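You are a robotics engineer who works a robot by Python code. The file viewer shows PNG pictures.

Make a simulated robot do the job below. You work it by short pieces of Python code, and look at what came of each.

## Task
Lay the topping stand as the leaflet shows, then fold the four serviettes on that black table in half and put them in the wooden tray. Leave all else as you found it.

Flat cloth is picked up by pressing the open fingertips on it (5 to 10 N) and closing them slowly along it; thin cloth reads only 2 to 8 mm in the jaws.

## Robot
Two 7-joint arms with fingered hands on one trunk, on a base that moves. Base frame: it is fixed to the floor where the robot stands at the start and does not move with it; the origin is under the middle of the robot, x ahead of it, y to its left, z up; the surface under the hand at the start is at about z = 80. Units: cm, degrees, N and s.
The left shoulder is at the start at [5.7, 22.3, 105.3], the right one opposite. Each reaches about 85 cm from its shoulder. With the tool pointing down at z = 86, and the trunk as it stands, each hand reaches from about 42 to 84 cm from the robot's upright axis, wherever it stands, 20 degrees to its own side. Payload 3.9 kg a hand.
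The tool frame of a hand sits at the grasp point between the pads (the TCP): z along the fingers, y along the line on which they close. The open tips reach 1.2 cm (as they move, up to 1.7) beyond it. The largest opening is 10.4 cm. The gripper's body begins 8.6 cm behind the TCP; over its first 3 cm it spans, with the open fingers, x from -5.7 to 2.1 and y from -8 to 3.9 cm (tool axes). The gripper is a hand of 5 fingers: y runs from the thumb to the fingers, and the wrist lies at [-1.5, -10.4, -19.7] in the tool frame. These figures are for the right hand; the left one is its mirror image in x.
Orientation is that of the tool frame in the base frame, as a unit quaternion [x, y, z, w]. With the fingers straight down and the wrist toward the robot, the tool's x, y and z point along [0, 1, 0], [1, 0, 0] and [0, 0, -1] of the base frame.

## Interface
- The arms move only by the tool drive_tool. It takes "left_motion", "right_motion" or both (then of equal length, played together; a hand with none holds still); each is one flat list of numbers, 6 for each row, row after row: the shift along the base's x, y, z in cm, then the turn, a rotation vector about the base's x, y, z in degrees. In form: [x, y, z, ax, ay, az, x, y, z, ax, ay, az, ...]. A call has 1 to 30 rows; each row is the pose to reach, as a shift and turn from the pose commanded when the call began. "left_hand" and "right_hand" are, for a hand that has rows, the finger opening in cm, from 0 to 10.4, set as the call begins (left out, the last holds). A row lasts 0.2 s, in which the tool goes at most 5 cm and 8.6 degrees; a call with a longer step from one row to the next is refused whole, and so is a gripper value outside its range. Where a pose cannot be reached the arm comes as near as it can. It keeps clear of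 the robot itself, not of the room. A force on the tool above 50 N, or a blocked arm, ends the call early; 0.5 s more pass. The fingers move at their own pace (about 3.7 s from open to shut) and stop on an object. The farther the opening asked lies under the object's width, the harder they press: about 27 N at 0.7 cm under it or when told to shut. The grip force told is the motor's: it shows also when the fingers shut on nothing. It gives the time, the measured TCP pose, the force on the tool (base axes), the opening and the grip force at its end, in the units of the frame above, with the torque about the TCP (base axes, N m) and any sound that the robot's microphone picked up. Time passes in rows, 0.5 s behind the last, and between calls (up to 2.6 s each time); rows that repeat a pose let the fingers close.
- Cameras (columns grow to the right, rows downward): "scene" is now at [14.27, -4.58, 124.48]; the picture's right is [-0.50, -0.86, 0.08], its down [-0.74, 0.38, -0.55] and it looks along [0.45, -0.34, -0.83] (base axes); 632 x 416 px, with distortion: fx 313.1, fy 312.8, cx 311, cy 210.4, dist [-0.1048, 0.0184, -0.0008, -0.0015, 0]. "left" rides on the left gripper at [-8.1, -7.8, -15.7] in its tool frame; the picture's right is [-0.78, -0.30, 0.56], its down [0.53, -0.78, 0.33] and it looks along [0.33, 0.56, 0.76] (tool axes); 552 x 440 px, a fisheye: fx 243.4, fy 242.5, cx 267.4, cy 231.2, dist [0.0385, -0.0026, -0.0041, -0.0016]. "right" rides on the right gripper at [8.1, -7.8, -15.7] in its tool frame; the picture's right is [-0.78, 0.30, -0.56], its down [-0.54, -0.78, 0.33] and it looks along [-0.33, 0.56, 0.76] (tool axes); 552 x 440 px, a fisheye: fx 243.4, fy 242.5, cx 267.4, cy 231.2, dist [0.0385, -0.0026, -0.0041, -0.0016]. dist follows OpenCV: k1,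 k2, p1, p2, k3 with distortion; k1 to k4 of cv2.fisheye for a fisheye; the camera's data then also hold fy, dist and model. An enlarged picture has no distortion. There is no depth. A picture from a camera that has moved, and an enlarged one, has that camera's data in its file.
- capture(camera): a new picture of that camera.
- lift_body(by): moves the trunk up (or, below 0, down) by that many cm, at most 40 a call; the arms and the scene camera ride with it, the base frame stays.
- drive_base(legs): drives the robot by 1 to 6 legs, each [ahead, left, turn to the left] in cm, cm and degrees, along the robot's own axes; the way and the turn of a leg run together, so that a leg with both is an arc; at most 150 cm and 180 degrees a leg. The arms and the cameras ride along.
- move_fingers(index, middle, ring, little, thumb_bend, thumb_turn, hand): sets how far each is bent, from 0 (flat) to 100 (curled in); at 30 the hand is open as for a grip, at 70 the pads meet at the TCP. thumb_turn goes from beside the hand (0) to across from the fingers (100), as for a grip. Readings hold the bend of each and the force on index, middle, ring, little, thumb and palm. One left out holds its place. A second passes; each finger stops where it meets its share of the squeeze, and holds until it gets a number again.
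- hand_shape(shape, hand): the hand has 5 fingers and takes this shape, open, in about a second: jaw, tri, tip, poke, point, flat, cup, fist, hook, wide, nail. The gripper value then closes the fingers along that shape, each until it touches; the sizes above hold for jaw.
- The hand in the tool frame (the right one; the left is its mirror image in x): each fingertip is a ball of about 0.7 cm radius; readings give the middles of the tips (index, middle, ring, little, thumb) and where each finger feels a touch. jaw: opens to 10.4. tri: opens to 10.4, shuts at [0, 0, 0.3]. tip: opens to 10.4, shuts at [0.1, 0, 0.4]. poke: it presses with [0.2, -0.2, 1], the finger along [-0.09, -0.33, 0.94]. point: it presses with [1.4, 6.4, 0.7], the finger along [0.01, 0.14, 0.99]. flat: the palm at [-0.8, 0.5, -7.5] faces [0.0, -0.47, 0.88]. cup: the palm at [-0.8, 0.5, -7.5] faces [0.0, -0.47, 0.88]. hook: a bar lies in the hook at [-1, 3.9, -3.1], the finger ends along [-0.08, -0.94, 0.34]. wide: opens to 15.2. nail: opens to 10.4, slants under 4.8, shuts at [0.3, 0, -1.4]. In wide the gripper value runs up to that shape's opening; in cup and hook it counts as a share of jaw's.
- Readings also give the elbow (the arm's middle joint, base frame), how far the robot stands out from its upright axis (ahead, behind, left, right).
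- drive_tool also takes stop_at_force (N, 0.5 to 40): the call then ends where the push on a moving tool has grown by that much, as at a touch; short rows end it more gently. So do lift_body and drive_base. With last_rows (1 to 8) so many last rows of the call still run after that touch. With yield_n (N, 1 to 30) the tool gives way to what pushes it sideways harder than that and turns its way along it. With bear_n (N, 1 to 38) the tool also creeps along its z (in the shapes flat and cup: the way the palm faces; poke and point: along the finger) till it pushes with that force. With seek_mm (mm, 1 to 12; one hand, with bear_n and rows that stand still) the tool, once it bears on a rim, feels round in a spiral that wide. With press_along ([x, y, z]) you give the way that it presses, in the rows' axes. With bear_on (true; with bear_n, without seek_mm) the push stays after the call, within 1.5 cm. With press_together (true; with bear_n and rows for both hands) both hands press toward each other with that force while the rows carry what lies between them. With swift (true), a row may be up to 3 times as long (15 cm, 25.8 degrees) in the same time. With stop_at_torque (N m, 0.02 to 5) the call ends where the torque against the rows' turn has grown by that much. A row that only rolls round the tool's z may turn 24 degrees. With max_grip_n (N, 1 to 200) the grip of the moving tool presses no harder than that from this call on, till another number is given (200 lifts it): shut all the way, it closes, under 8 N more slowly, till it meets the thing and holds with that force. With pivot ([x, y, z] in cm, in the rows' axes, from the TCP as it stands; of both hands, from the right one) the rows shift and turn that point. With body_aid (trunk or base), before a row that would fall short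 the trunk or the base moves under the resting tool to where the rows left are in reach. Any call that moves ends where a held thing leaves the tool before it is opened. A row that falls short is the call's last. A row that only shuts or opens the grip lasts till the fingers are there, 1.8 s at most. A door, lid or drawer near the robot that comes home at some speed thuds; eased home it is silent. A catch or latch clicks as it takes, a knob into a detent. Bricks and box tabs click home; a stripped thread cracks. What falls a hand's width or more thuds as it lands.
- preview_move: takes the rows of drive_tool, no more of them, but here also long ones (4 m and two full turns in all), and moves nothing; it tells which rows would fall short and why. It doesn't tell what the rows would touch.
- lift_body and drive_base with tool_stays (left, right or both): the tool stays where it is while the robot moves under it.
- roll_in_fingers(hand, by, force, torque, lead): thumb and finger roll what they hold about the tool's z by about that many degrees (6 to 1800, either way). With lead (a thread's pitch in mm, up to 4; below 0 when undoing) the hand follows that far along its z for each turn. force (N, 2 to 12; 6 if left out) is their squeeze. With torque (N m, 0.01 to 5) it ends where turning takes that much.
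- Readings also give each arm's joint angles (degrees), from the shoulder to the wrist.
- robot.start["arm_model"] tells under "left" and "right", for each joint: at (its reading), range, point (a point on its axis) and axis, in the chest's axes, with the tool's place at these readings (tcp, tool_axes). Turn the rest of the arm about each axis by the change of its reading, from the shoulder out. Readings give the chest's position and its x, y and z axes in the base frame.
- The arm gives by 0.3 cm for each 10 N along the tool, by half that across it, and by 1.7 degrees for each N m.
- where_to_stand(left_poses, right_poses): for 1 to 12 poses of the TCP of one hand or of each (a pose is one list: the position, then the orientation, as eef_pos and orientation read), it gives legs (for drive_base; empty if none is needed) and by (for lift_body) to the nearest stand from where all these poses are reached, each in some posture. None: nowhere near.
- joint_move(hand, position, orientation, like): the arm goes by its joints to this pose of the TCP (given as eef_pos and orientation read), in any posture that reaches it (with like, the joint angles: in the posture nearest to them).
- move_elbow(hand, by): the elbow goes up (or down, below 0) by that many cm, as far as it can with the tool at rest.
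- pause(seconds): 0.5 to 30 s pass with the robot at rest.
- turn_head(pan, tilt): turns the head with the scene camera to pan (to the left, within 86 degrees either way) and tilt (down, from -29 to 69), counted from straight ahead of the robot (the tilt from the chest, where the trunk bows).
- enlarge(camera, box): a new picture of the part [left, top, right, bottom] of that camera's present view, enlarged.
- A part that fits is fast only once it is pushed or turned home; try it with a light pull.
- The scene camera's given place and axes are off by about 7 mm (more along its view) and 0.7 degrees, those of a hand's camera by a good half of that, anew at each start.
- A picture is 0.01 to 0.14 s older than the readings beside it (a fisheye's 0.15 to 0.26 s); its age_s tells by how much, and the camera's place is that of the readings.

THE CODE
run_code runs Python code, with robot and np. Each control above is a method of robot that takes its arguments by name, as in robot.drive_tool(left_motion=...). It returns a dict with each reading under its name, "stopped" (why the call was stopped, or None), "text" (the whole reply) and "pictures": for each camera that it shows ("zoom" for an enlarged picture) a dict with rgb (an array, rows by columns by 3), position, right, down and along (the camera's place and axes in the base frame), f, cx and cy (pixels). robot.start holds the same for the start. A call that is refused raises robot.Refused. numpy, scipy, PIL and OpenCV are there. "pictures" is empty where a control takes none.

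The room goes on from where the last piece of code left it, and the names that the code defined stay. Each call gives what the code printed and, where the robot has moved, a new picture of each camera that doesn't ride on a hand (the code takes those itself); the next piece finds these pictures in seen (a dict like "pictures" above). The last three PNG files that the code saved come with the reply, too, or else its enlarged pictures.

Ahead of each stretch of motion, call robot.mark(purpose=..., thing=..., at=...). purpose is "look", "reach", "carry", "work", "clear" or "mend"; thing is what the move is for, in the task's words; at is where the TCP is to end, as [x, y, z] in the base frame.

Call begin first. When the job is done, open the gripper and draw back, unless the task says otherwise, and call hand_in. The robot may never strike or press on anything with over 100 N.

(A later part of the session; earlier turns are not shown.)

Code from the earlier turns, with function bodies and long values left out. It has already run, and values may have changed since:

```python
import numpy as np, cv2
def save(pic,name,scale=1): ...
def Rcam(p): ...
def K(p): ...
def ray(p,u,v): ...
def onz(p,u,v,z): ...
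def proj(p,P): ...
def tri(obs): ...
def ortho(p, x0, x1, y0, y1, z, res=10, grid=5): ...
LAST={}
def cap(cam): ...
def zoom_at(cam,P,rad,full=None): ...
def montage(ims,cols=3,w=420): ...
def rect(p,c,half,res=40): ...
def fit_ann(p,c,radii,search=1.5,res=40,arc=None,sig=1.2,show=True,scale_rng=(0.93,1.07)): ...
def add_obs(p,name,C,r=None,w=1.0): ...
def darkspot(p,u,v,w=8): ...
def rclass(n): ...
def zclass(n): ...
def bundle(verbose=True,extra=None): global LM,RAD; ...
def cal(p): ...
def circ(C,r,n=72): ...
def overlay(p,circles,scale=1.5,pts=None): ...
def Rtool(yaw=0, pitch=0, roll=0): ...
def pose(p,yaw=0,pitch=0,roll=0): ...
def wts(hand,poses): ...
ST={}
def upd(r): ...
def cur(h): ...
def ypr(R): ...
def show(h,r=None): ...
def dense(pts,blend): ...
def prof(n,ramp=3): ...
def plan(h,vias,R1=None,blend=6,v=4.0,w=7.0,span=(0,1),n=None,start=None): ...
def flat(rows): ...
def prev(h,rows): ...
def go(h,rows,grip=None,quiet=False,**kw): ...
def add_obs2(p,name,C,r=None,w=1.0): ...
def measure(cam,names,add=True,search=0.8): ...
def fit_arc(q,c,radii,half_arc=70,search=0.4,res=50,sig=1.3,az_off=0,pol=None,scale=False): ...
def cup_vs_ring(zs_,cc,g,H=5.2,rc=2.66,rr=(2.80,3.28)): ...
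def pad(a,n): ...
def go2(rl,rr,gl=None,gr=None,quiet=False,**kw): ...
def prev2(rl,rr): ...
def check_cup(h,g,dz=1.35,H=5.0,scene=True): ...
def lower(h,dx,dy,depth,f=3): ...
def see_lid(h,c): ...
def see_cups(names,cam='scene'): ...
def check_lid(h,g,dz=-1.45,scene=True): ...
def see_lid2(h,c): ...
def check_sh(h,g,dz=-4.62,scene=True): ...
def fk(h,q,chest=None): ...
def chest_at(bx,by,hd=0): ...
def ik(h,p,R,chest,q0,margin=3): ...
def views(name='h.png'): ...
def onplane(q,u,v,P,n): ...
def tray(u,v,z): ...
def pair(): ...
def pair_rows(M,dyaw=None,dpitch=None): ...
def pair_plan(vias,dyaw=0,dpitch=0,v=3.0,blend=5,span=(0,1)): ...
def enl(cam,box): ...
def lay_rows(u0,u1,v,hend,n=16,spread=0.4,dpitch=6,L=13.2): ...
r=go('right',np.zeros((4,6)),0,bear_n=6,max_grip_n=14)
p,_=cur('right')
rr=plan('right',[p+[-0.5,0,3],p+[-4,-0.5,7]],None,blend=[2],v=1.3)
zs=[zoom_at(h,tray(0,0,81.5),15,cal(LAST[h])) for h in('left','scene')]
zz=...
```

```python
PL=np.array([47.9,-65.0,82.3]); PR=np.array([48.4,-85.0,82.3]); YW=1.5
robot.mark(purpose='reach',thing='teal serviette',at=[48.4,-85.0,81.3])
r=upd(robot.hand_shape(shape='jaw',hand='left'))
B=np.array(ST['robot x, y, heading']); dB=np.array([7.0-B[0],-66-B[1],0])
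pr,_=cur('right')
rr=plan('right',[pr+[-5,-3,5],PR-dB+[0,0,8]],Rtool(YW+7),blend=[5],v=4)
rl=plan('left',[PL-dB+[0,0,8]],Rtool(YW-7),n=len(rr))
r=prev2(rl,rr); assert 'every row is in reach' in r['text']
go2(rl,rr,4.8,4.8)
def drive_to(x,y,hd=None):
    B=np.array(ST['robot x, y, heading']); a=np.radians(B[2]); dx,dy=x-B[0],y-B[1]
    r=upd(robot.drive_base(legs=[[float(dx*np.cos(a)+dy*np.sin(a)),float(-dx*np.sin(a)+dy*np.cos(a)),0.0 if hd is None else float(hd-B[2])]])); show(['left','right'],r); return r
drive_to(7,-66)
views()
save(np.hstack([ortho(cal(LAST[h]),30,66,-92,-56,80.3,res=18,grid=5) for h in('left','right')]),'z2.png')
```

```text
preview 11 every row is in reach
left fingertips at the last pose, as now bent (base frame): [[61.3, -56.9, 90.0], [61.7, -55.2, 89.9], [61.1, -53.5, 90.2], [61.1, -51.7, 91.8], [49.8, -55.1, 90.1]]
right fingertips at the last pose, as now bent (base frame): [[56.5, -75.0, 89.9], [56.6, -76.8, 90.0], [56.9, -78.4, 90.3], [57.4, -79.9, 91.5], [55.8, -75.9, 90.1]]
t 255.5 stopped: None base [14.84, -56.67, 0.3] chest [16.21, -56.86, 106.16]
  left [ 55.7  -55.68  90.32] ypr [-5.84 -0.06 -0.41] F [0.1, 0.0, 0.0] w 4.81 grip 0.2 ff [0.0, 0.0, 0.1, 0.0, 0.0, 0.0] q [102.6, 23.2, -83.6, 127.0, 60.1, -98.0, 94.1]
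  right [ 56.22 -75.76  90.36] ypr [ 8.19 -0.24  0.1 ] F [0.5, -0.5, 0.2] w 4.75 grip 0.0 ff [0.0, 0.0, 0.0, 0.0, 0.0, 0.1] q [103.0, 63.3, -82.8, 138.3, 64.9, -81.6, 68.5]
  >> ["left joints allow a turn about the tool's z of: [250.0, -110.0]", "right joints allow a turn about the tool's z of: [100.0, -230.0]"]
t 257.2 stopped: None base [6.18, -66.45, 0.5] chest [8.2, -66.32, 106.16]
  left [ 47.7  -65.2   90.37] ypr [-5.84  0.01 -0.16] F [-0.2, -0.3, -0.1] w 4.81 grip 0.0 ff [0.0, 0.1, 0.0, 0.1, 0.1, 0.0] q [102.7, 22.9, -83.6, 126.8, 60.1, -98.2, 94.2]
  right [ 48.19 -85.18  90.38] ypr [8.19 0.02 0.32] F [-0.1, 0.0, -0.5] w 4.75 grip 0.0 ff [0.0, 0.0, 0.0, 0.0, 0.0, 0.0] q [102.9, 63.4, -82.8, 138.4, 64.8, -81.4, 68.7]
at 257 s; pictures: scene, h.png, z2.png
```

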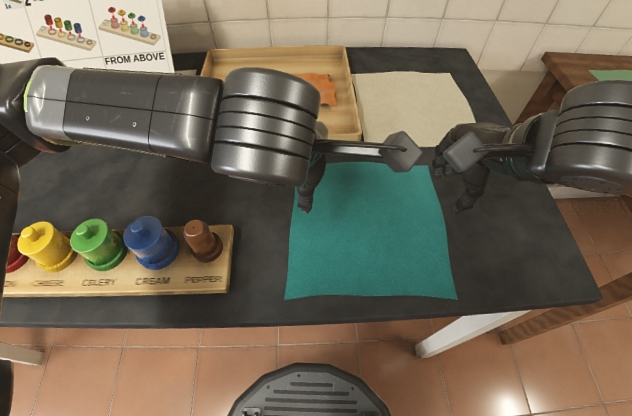

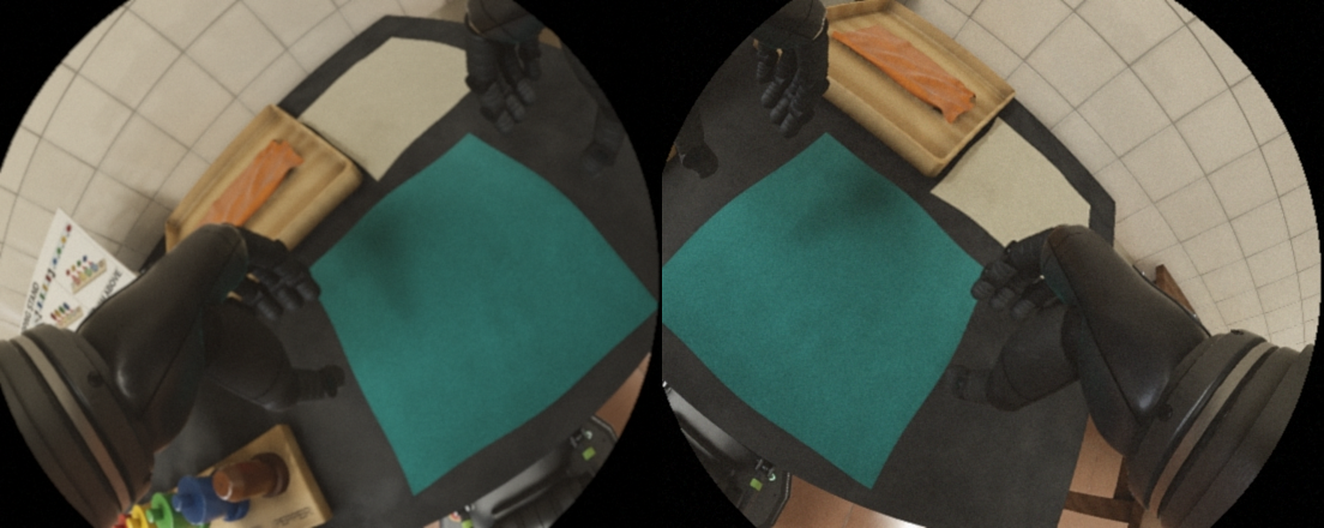

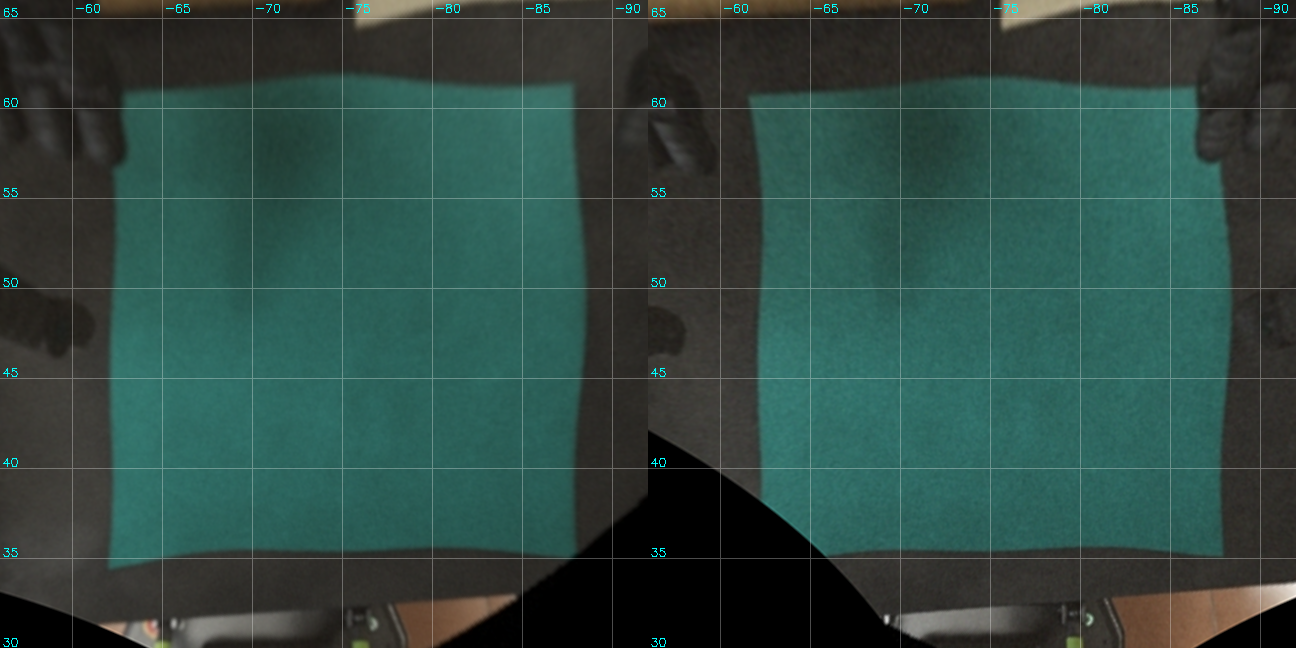

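```python
def pinch_both(PL,PR,Rl,Rr):
    rl=plan('left',[PL],Rl,v=2.5); rr=plan('right',[PR],Rr,n=len(rl)); r=prev2(rl,rr); assert 'every row is in reach' in r['text']
    go2(rl,rr,quiet=True)
    Zp=np.array([[0,0,-0.3,0,0,0]]+[[0,0,-0.5,0,0,0]]*4); go2(Zp,Zp,bear_n=6)
    Z0=np.zeros((4,6)); r=go2(Z0,Z0,0,0,bear_n=6,max_grip_n=20); print(ST['left_fingertips'],ST['right_fingertips'])
    return r
robot.mark(purpose='work',thing='teal serviette',at=[48.25,-85.2,81.2])
pinch_both([47.75,-65.3,82.2],[48.25,-85.2,82.2],Rtool(YW-7),Rtool(YW+7))
views()
save(np.hstack([ortho(cal(LAST[h]),30,66,-92,-56,80.3,res=18,grid=5) for h in('left','right')]),'z2.png')
zz=[zoom_at(h,cur(h)[0]+[0,0,0],5,cal(LAST[h])) for h in('left','right')]; save(montage(zz,2,552),'z.png')
```

```text
preview 6 every row is in reach
left fingertips at the last pose, as now bent (base frame): [[50.9, -66.2, 81.8], [51.1, -64.5, 81.8], [51.3, -62.9, 82.2], [51.6, -61.4, 83.4], [44.7, -65.0, 81.9]]
right fingertips at the last pose, as now bent (base frame): [[51.3, -84.1, 81.8], [51.5, -85.8, 81.8], [51.8, -87.5, 82.2], [52.2, -88.9, 83.4], [45.1, -85.6, 81.9]]
t 260.4 stopped: None base [6.17, -66.46, 0.6] chest [8.17, -66.21, 106.11]
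  left [ 47.84 -65.26  81.25] ypr [-5.84  0.09 -0.24] F [0.2, -0.4, 7.1] w 4.84 grip 0.1 ff [0.1, 0.1, 0.0, 0.0, 0.0, 0.0] q [93.4, 22.9, -94.0, 126.5, 45.1, -92.9, 97.4]
  right [ 48.29 -85.09  81.21] ypr [ 8.76 -0.01 -0.16] F [0.2, 0.0, 7.2] w 4.88 grip 0.0 ff [0.1, 0.1, 0.0, 0.0, 0.1, 0.1] q [89.1, 63.5, -89.7, 138.2, 45.3, -74.2, 72.3]
  >> ["left joints allow a turn about the tool's z of: [250.0, -80.0]", "right joints allow a turn about the tool's z of: [90.0, -240.0]"]
t 264.2 stopped: None base [6.17, -66.46, 0.6] chest [8.21, -66.24, 106.11]
  left [ 47.86 -65.19  81.14] ypr [-5.68  0.18 -0.32] F [0.4, 1.7, 7.0] w 0.34 grip 19.9 ff [0.0, 0.0, 0.0, 0.1, 0.0, 0.1] q [93.2, 23.1, -94.0, 126.6, 44.8, -93.0, 97.5]
  right [ 48.44 -85.24  81.17] ypr [ 8.6   0.05 -0.41] F [2.9, -3.5, 7.0] w 0.38 grip 20.2 ff [0.0, 0.0, 0.0, 0.1, 0.0, 0.0] q [89.0, 63.5, -89.6, 138.1, 45.1, -74.4, 72.1]
  >> ["left joints allow a turn about the tool's z of: [250.0, -80.0]", "right joints allow a turn about the tool's z of: [90.0, -240.0]"]
[[-0.77, 1.06, 0.33], [0.96, -0.37, 0.17], [2.67, 0.19, 0.15], [4.37, 0.38, -1.18], [-0.21, 0.36, -0.34]] [[0.57, 0.92, 0.32], [-0.86, 0.02, 0.31], [-2.78, -0.03, 0.01], [-4.34, 0.1, -1.19], [0.48, -0.59, -0.01]]
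at 264 s; pictures: scene, h.png, z2.png, z.png
```

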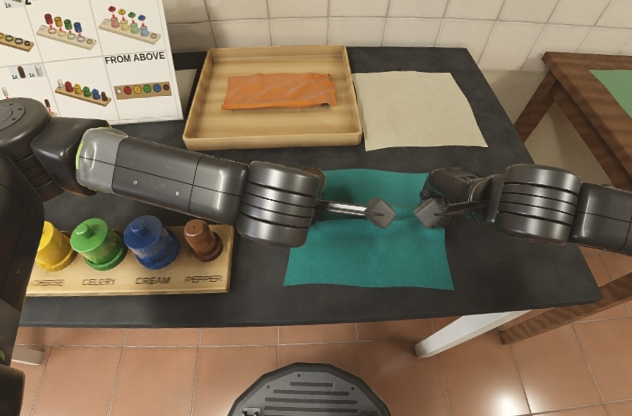

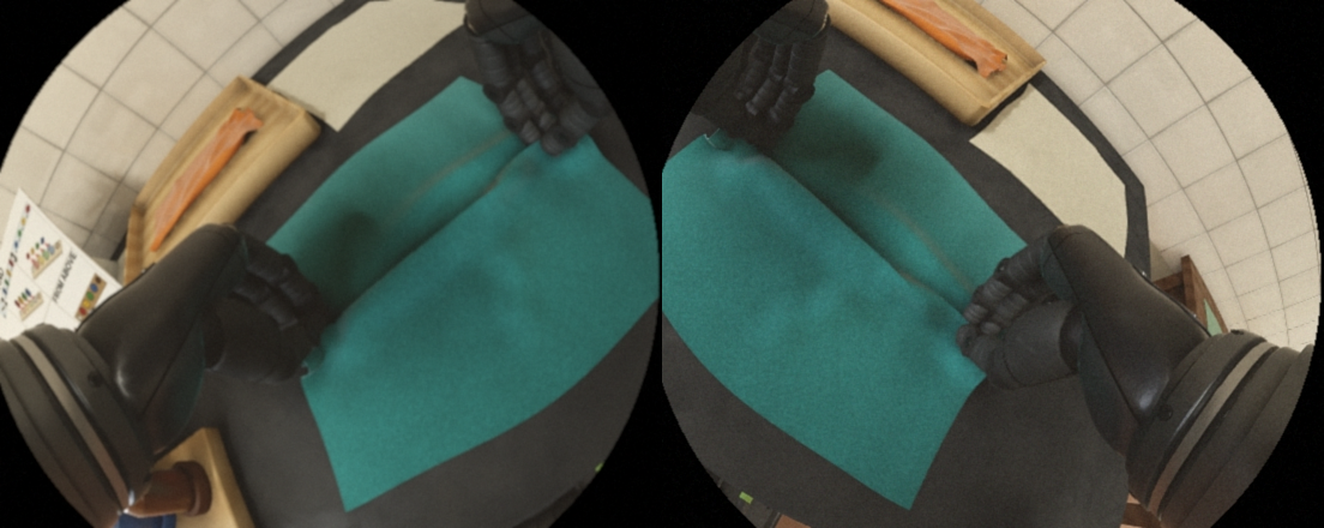

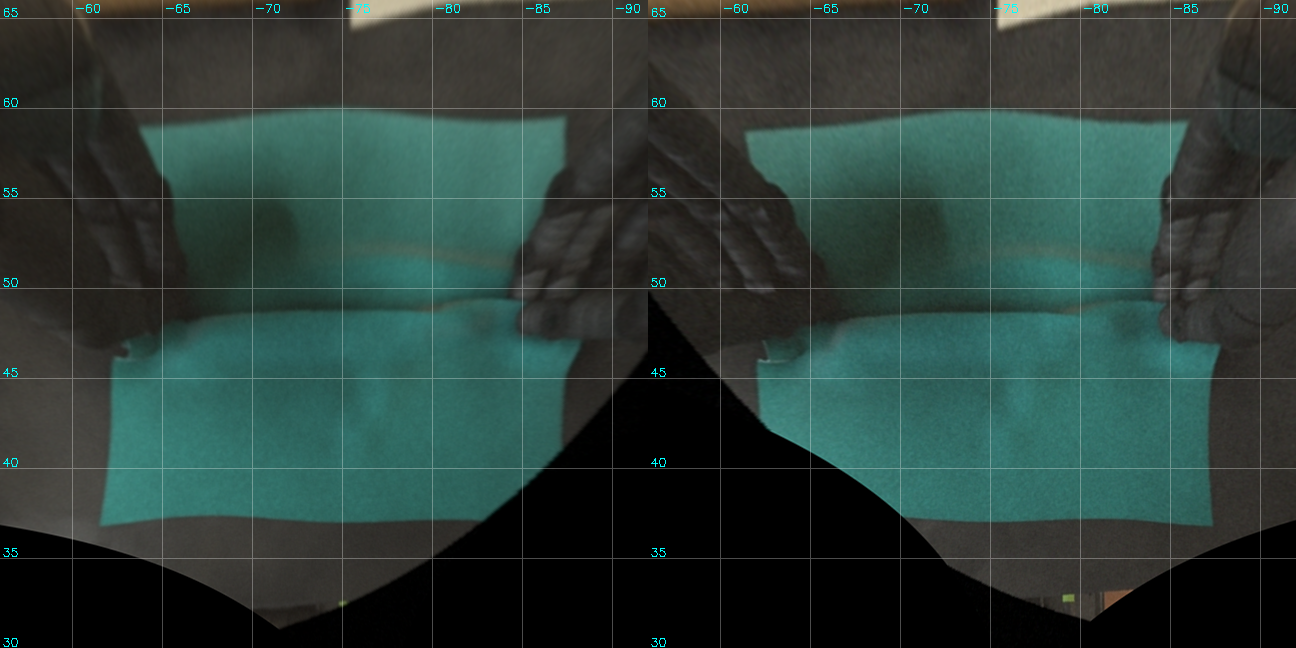

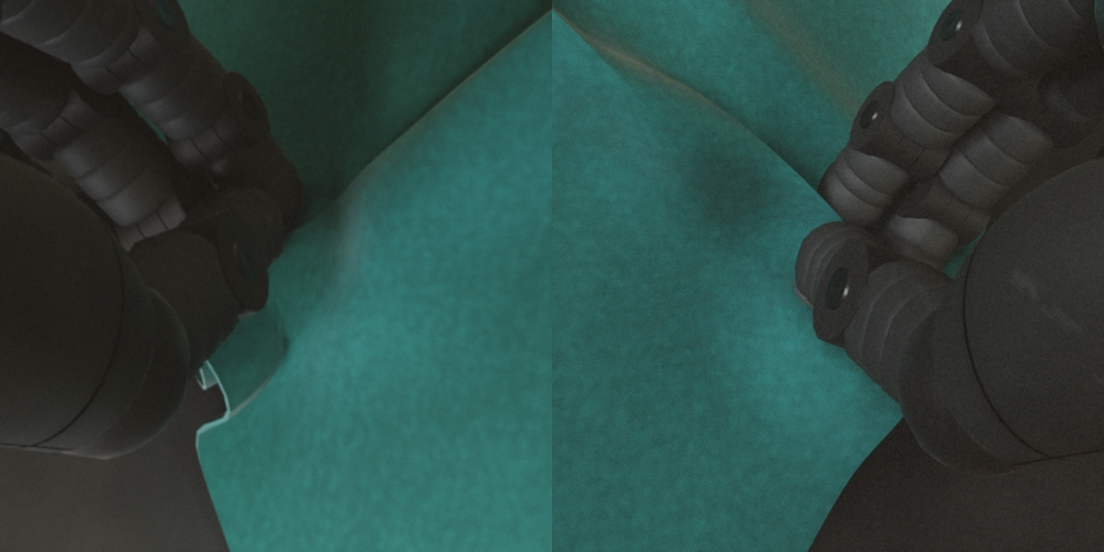

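```python
zs_=np.array([0.4,1.2,2.2,3.2,4.0,4.5]); ul=np.zeros((6,6)); ul[:,2]=zs_; ur=ul.copy(); ul[:,1]=-0.15*np.minimum(1,zs_/2); ur[:,1]=0.15*np.minimum(1,zs_/2)
r=go2(ul,ur); print(ST['left_fingertips'],ST['right_fingertips'])
views()
```

```text
t 265.4 stopped: stopped in row 5 (left hand): the held thing left the tool; the commanded pose is now the measured one base [6.17, -66.46, 0.6] chest [8.27, -66.23, 106.1]
  left [ 47.76 -65.34  84.12] ypr [-5.68  0.01 -0.16] F [-0.1, 0.1, -0.4] w 0.0 grip 19.8 ff [0.0, 0.0, 0.0, 0.0, 0.0, 0.1] q [95.8, 22.7, -90.1, 127.1, 49.8, -95.4, 96.4]
  right [ 48.23 -84.99  84.13] ypr [ 8.76 -0.17 -0.15] F [0.1, -0.1, -0.4] w 0.0 grip 20.3 ff [0.0, 0.0, 0.0, 0.0, 0.0, 0.0] q [92.6, 63.5, -86.3, 139.1, 51.7, -77.3, 70.8]
  >> ["left joints allow a turn about the tool's z of: [250.0, -80.0]", "right joints allow a turn about the tool's z of: [90.0, -240.0]", 'stopped in row 5 (left hand): the held thing left the tool; the commanded pose is now the measured one']
[[-0.72, 1.15, 0.3], [1.08, -0.79, 0.01], [2.63, -0.01, 0.11], [4.28, 0.21, -1.29], [-0.1, 0.58, -0.34]] [[0.81, 0.94, 0.4], [-1.06, -0.67, 0.01], [-2.78, -0.03, 0.01], [-4.34, 0.1, -1.19], [0.24, 0.03, -0.19]]
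at 266 s; pictures: scene, h.png
```

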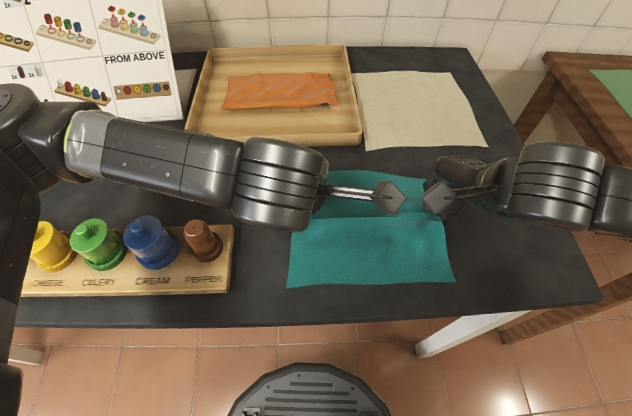

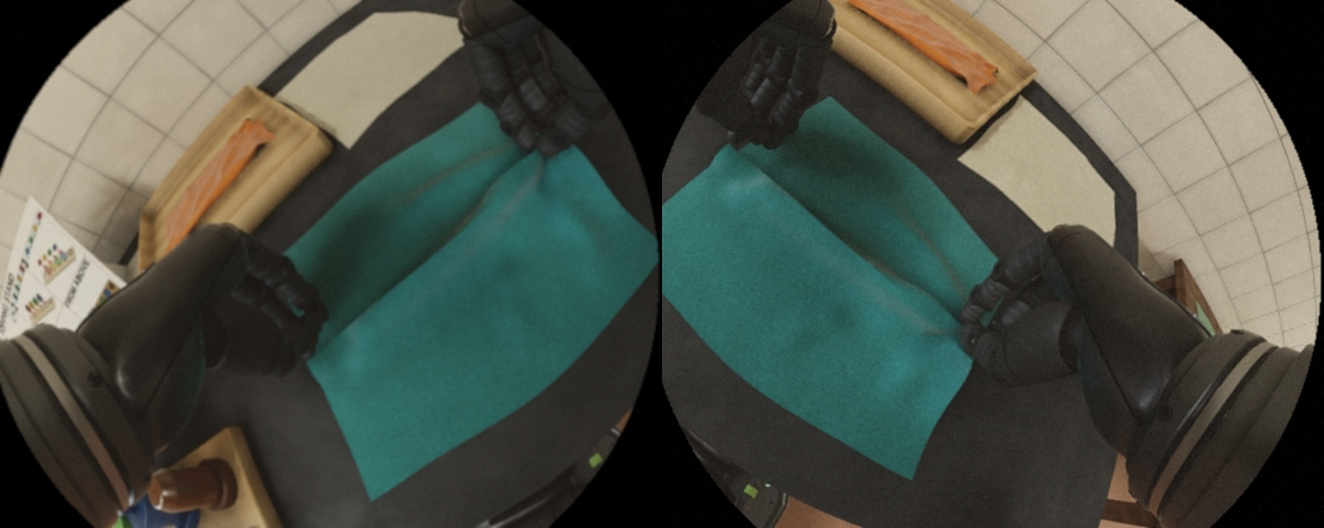

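```python
S=cap('scene')
zz=[zoom_at('left',cur('left')[0]-[0,0,1],5,cal(LAST['left'])),zoom_at('right',cur('left')[0]-[0,0,1],6,cal(LAST['right'])),zoom_at('right',cur('right')[0]-[0,0,1],5,cal(LAST['right'])),zoom_at('left',cur('right')[0]-[0,0,1],6,cal(LAST['left']))]
save(np.clip(montage(zz,2,600)*1.7,0,255).astype(np.uint8),'z.png')
```

```text
at 266 s; pictures: z.png
```

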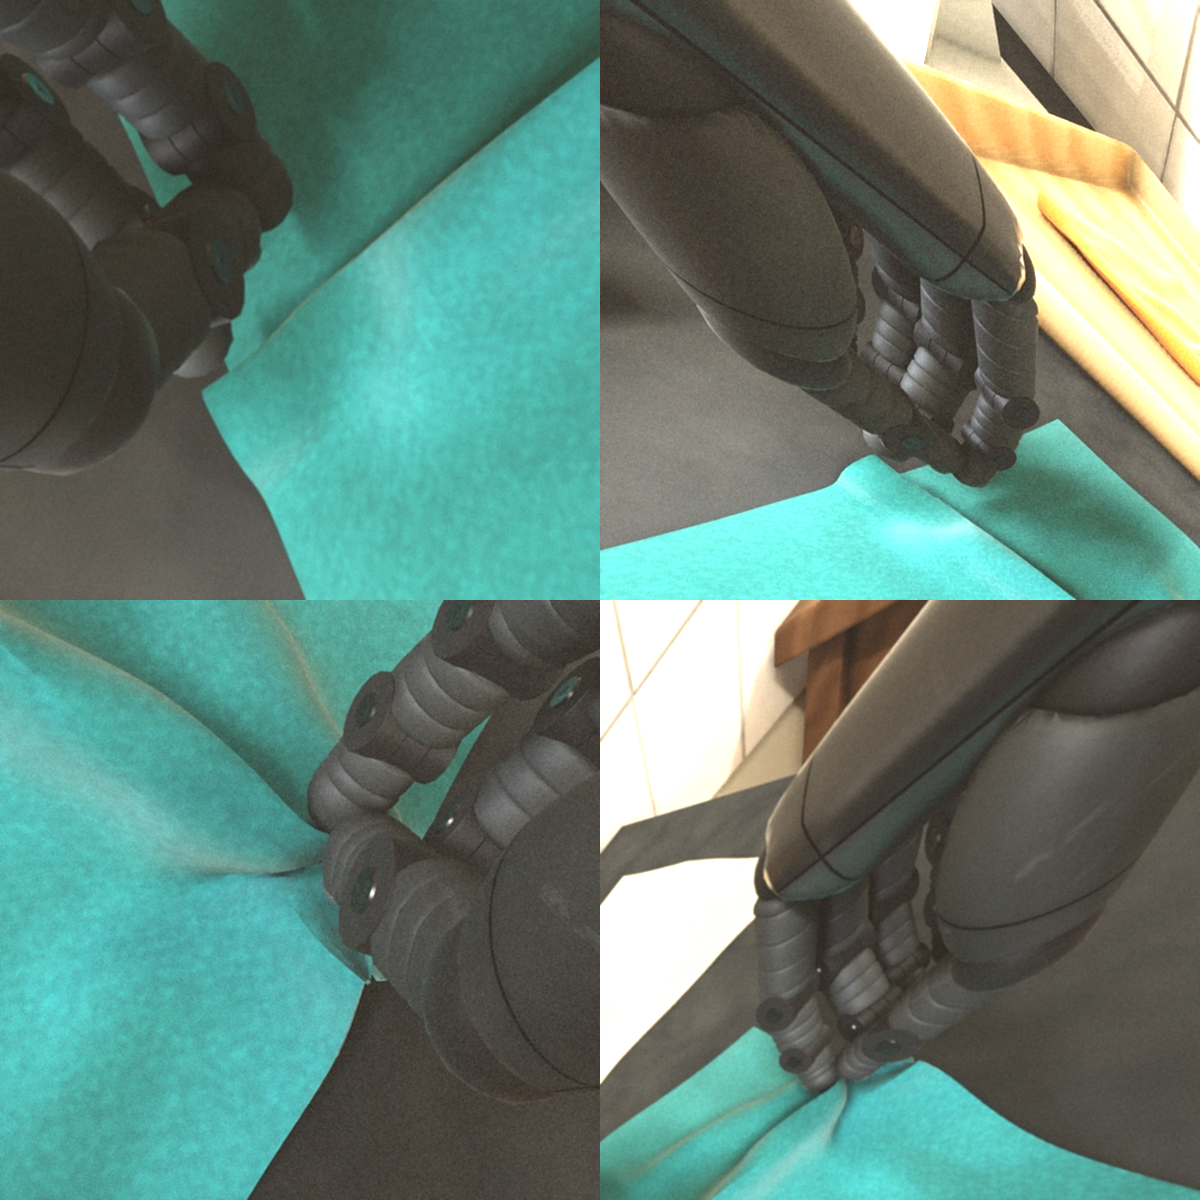

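```python
robot.mark(purpose='mend',thing='teal serviette',at=[48.25,-85.2,81.2])
r=upd(robot.hand_shape(shape='tri',hand='left')); r=upd(robot.hand_shape(shape='tri',hand='right')); show(['left','right'],r)
views()
save(np.hstack([ortho(cal(LAST[h]),30,66,-92,-56,80.3,res=18,grid=5) for h in('left','right')]),'z2.png')
zz=[zoom_at('left',[48,-64,81.3],5,cal(LAST['left'])),zoom_at('right',[48,-64,81.3],5,cal(LAST['right'])),zoom_at('right',[48.3,-86,81.3],5,cal(LAST['right'])),zoom_at('left',[48.3,-86,81.3],5,cal(LAST['left']))]
save(np.clip(montage(zz,2,552)*1.5,0,255).astype(np.uint8),'z.png')
```

```text
t 267.5 stopped: None base [6.17, -66.46, 0.6] chest [8.29, -66.24, 106.1]
  left [ 47.74 -65.37  84.11] ypr [-5.68 -0.07 -0.25] F [0.2, 0.0, -0.2] w 10.17 grip 0.1 ff [0.0, 0.1, 0.0, 0.0, 0.1, 0.0] q [95.8, 22.6, -90.1, 127.2, 49.8, -95.5, 96.4]
  right [ 48.24 -84.98  84.13] ypr [ 8.76 -0.17 -0.15] F [0.3, -0.3, 0.0] w 9.74 grip 0.0 ff [0.1, 0.0, 0.0, 0.0, 0.0, 0.0] q [92.6, 63.4, -86.3, 139.1, 51.8, -77.4, 70.8]
at 268 s; pictures: scene, h.png, z2.png, z.png
```

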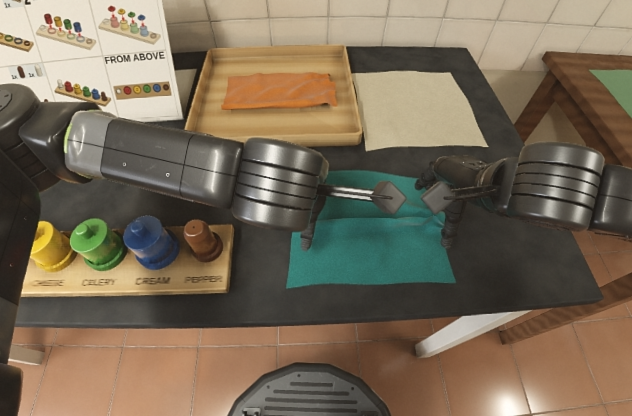

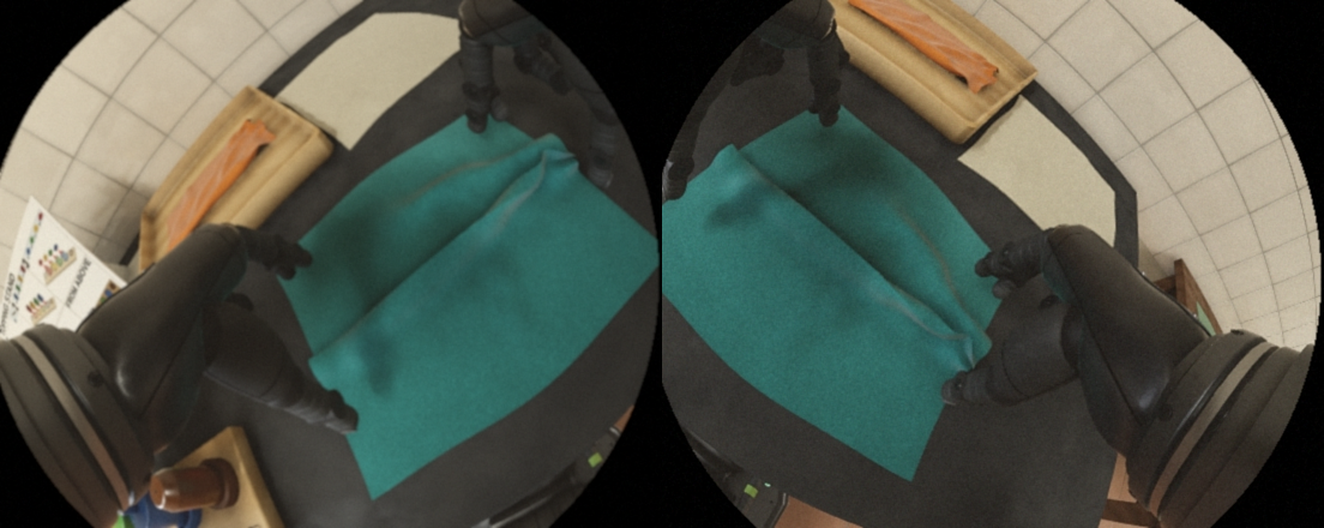

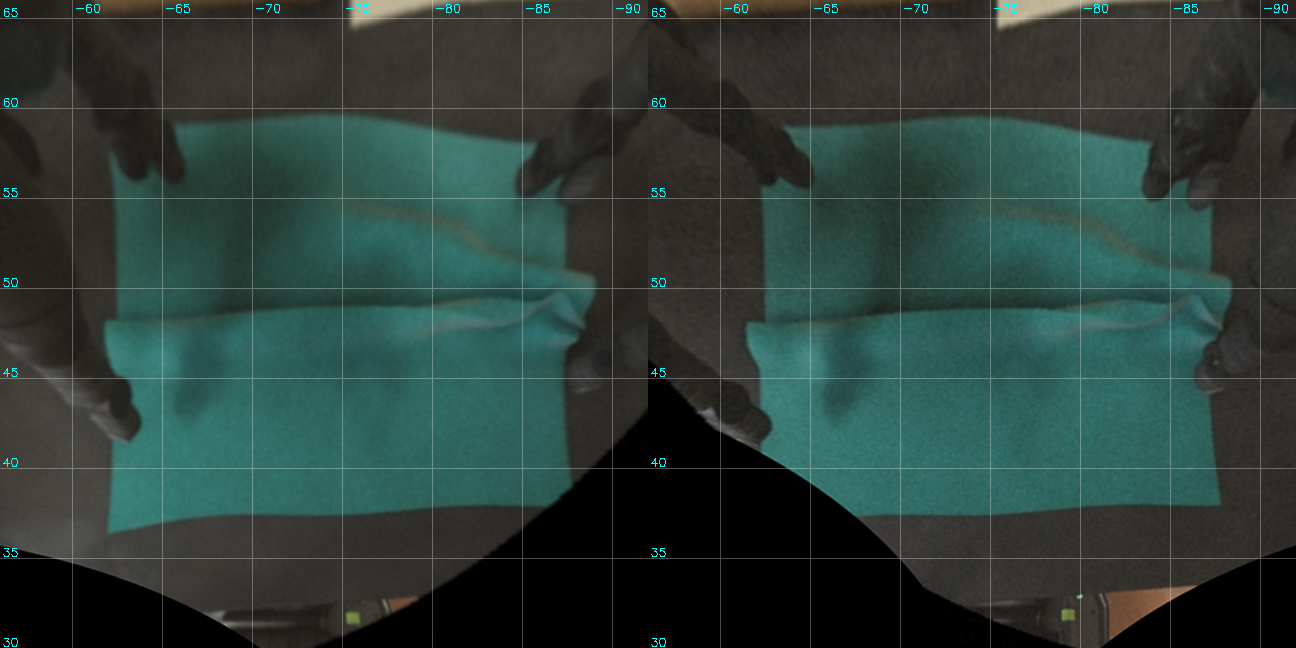

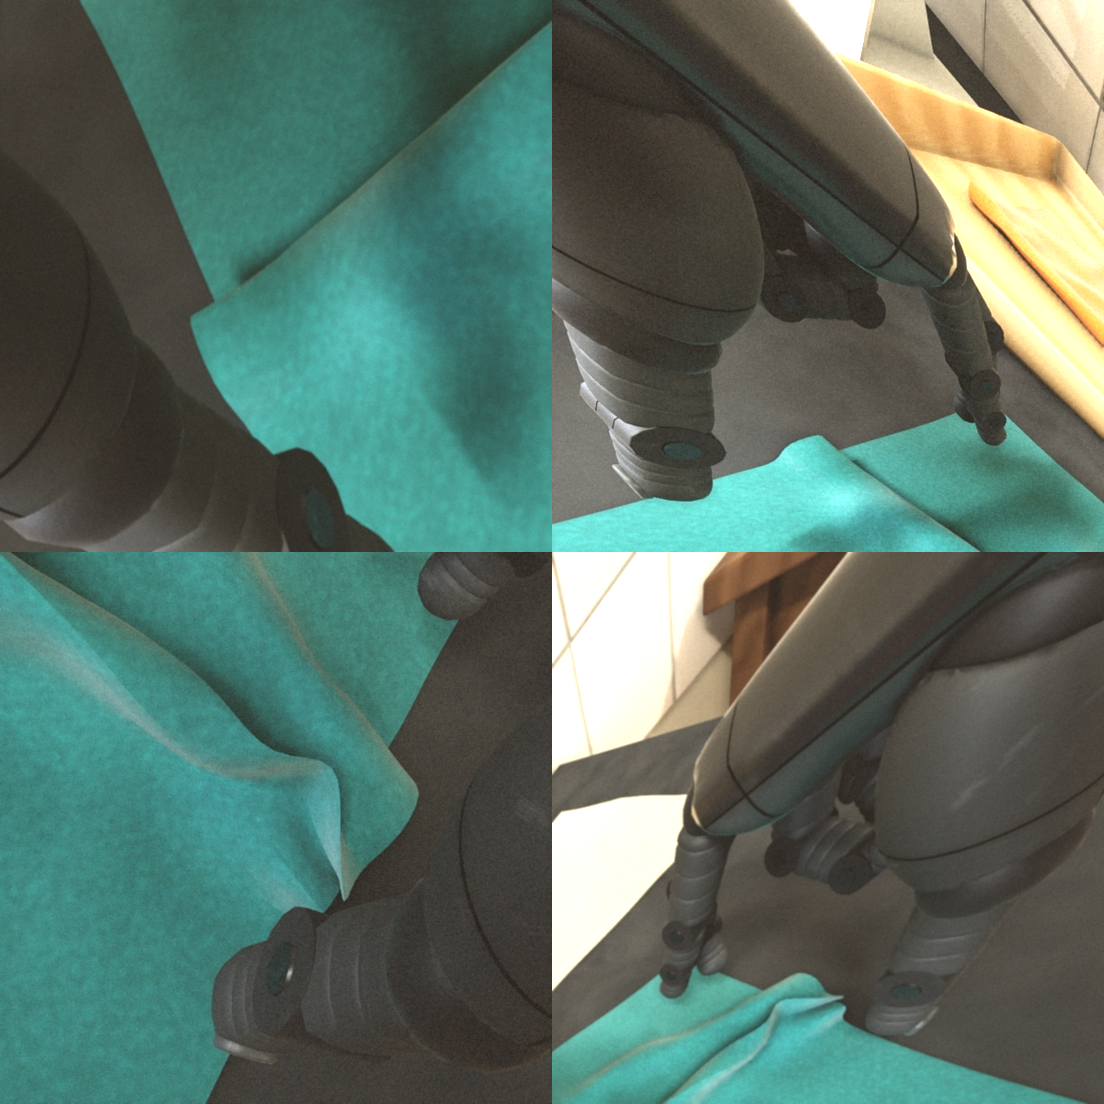

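```python
robot.mark(purpose='mend',thing='teal serviette',at=[48.4,-85.0,81.2])
rl=plan('left',[[47.9,-65.3,83.6]],Rtool(YW-7),n=11); rr=plan('right',[[48.4,-84.9,83.6]],Rtool(YW+7),n=11)
go2(rl,rr,3.2,3.2,quiet=True)
Zp=np.array([[0,0,-0.8,0,0,0],[0,0,-1.5,0,0,0]]+[[0,0,-1.8,0,0,0]]*4); go2(Zp,Zp,bear_n=5); print(ST['left_fingertips'],ST['right_fingertips'])
Z0=np.zeros((4,6)); r=go2(Z0,Z0,0,0,bear_n=5,max_grip_n=12); print(ST['left_fingertips'],ST['right_fingertips'])
def pinchviews():
    views()
    zz=[zoom_at('left',cur('left')[0],4,cal(LAST['left'])),zoom_at('right',cur('left')[0],4,cal(LAST['right'])),zoom_at('right',cur('right')[0],4,cal(LAST['right'])),zoom_at('left',cur('right')[0],4,cal(LAST['left']))]
    save(np.clip(montage(zz,2,552)*1.5,0,255).astype(np.uint8),'z.png')
pinchviews()
```

```text
t 273.1 stopped: None base [6.17, -66.46, 0.6] chest [8.16, -66.2, 106.11]
  left [ 47.97 -65.29  81.25] ypr [-5.68  0.34 -0.31] F [0.0, 0.2, 6.0] w 3.26 grip 0.0 ff [0.1, 0.1, 0.0, 0.0, 0.8, 0.0] q [92.5, 23.0, -93.1, 126.3, 44.5, -93.5, 96.8]
  right [ 48.4  -84.86  81.21] ypr [ 8.28  0.16 -0.01] F [-0.5, -0.1, 8.0] w 3.37 grip 0.1 ff [0.0, 0.1, 0.0, 0.1, 0.3, 0.1] q [87.8, 62.9, -88.3, 138.0, 45.1, -75.0, 72.5]
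  >> ["left joints allow a turn about the tool's z of: [250.0, -80.0]", "right joints allow a turn about the tool's z of: [90.0, -240.0]"]
[[-0.94, 2.33, 0.43], [0.81, 2.32, 0.35], [2.53, -0.66, -5.54], [3.61, -0.76, -6.1], [0.03, -2.37, 0.27]] [[0.85, 2.38, 0.38], [-0.88, 2.24, 0.35], [-2.51, -0.67, -5.56], [-3.52, -0.78, -6.02], [0.09, -2.43, 0.33]]
t 277.1 stopped: None base [6.17, -66.46, 0.6] chest [8.23, -66.16, 106.1]
  left [ 47.99 -65.23  81.12] ypr [-5.51  0.16  0.01] F [-0.3, 1.1, 4.9] w 0.52 grip 12.1 ff [0.0, 0.0, 0.0, 0.0, 0.1, 0.0] q [92.3, 22.7, -93.1, 126.1, 44.6, -93.9, 96.7]
  right [ 48.47 -84.75  81.18] ypr [ 8.27  0.24 -0.1 ] F [0.9, 1.5, 3.8] w 0.34 grip 11.9 ff [0.0, 0.1, 0.0, 0.1, 0.0, 0.0] q [87.8, 62.7, -88.3, 138.1, 44.9, -75.2, 72.7]
  >> ["left joints allow a turn about the tool's z of: [250.0, -80.0]", "right joints allow a turn about the tool's z of: [90.0, -240.0]"]
[[-0.74, 1.62, 0.18], [1.0, 0.41, 0.12], [2.51, -0.49, -6.56], [3.75, -0.49, -7.16], [-0.12, 0.62, -0.08]] [[0.79, 0.4, 0.22], [-1.19, -0.05, 0.33], [-2.48, -0.38, -6.57], [-3.76, -0.51, -7.13], [0.25, -0.93, 0.19]]
at 277 s; pictures: scene, h.png, z.png
```

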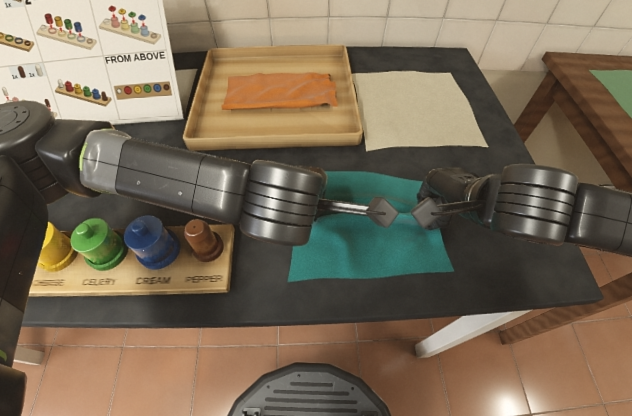

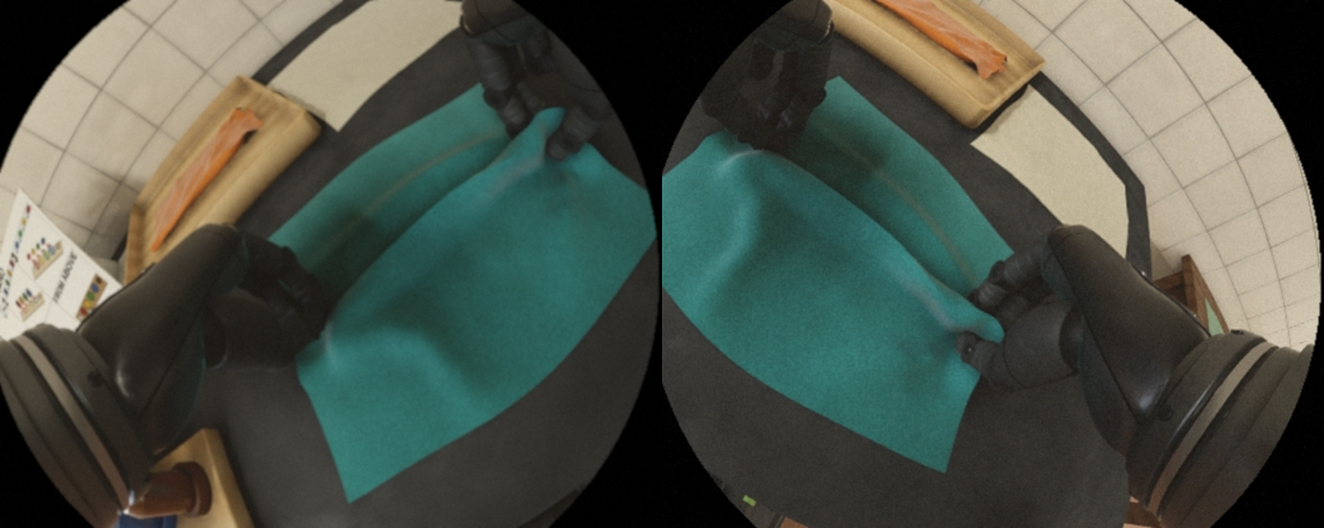

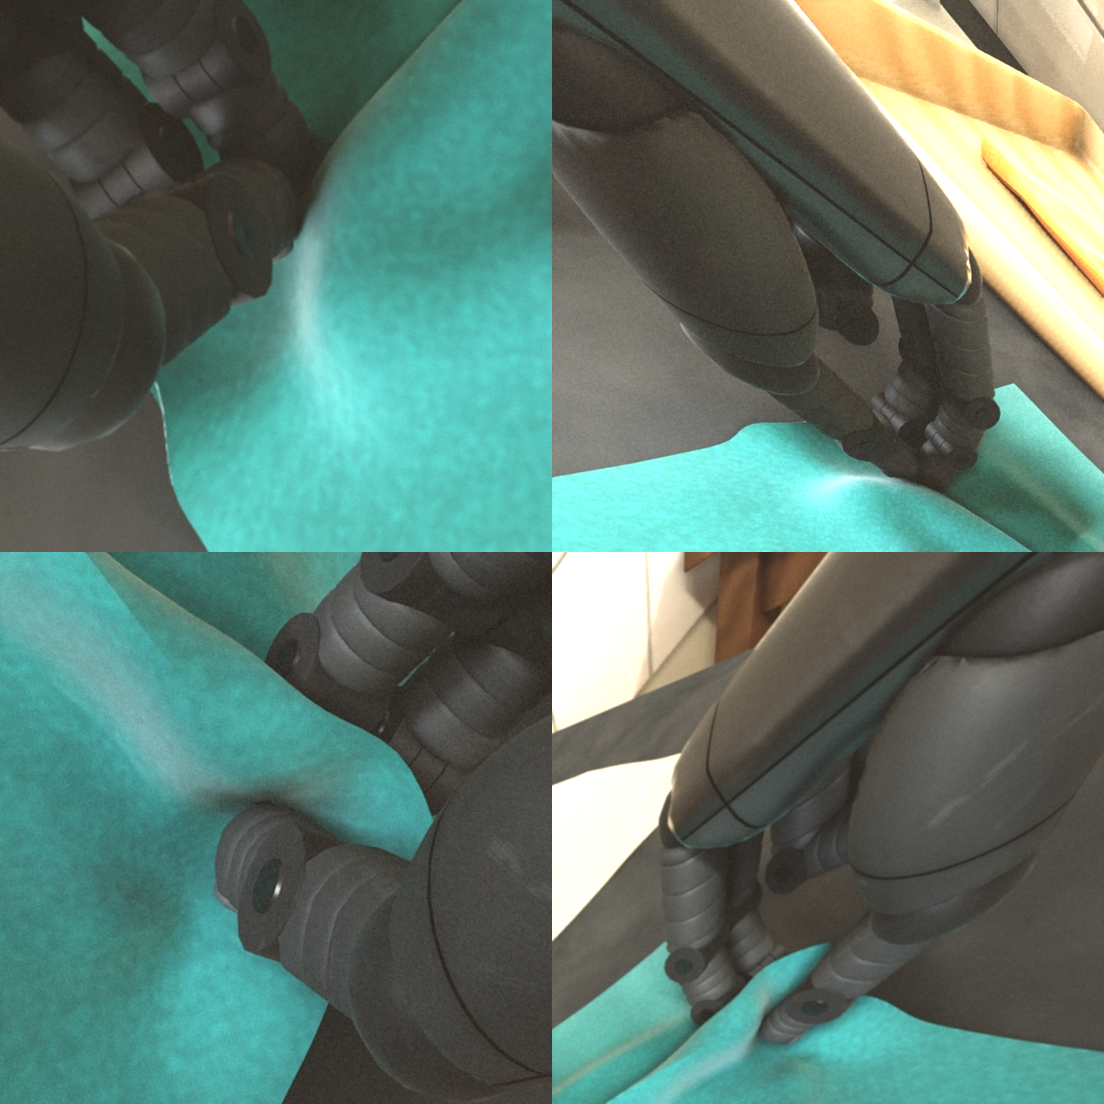

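```python
zs_=np.array([0.4,1.1,1.9,2.6,3.0]); ul=np.zeros((5,6)); ul[:,2]=zs_; ur=ul.copy()
r=go2(ul,ur); print(ST['left_fingertips'],ST['right_fingertips'])
pinchviews()
```

```text
t 278.0 stopped: stopped in row 4 (left hand): the held thing left the tool; the commanded pose is now the measured one base [6.17, -66.46, 0.5] chest [8.27, -66.23, 106.1]
  left [ 47.9  -65.27  82.84] ypr [-5.59 -0.08  0.08] F [-0.1, 0.0, -0.2] w 0.22 grip 0.1 ff [0.0, 0.0, 0.0, 0.0, 0.1, 0.1] q [93.9, 22.6, -90.9, 126.6, 47.5, -95.4, 96.1]
  right [ 48.39 -84.91  82.95] ypr [ 8.28  0.07 -0.09] F [-0.3, -0.2, 0.3] w 0.31 grip 12.0 ff [0.2, 0.0, 0.1, 0.1, 0.0, 0.1] q [89.9, 63.1, -86.3, 138.7, 48.7, -76.9, 71.7]
  >> ["left joints allow a turn about the tool's z of: [250.0, -80.0]", "right joints allow a turn about the tool's z of: [90.0, -240.0]", 'stopped in row 4 (left hand): the held thing left the tool; the commanded pose is now the measured one']
[[-0.82, 1.78, 0.49], [0.8, 0.45, 0.23], [2.55, -0.73, -5.72], [3.64, -0.81, -6.28], [-0.16, 0.18, 0.16]] [[0.78, 0.41, 0.21], [-1.24, -0.18, 0.29], [-2.48, -0.38, -6.57], [-3.76, -0.51, -7.13], [0.23, -0.94, 0.2]]
at 278 s; pictures: scene, h.png, z.png
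```

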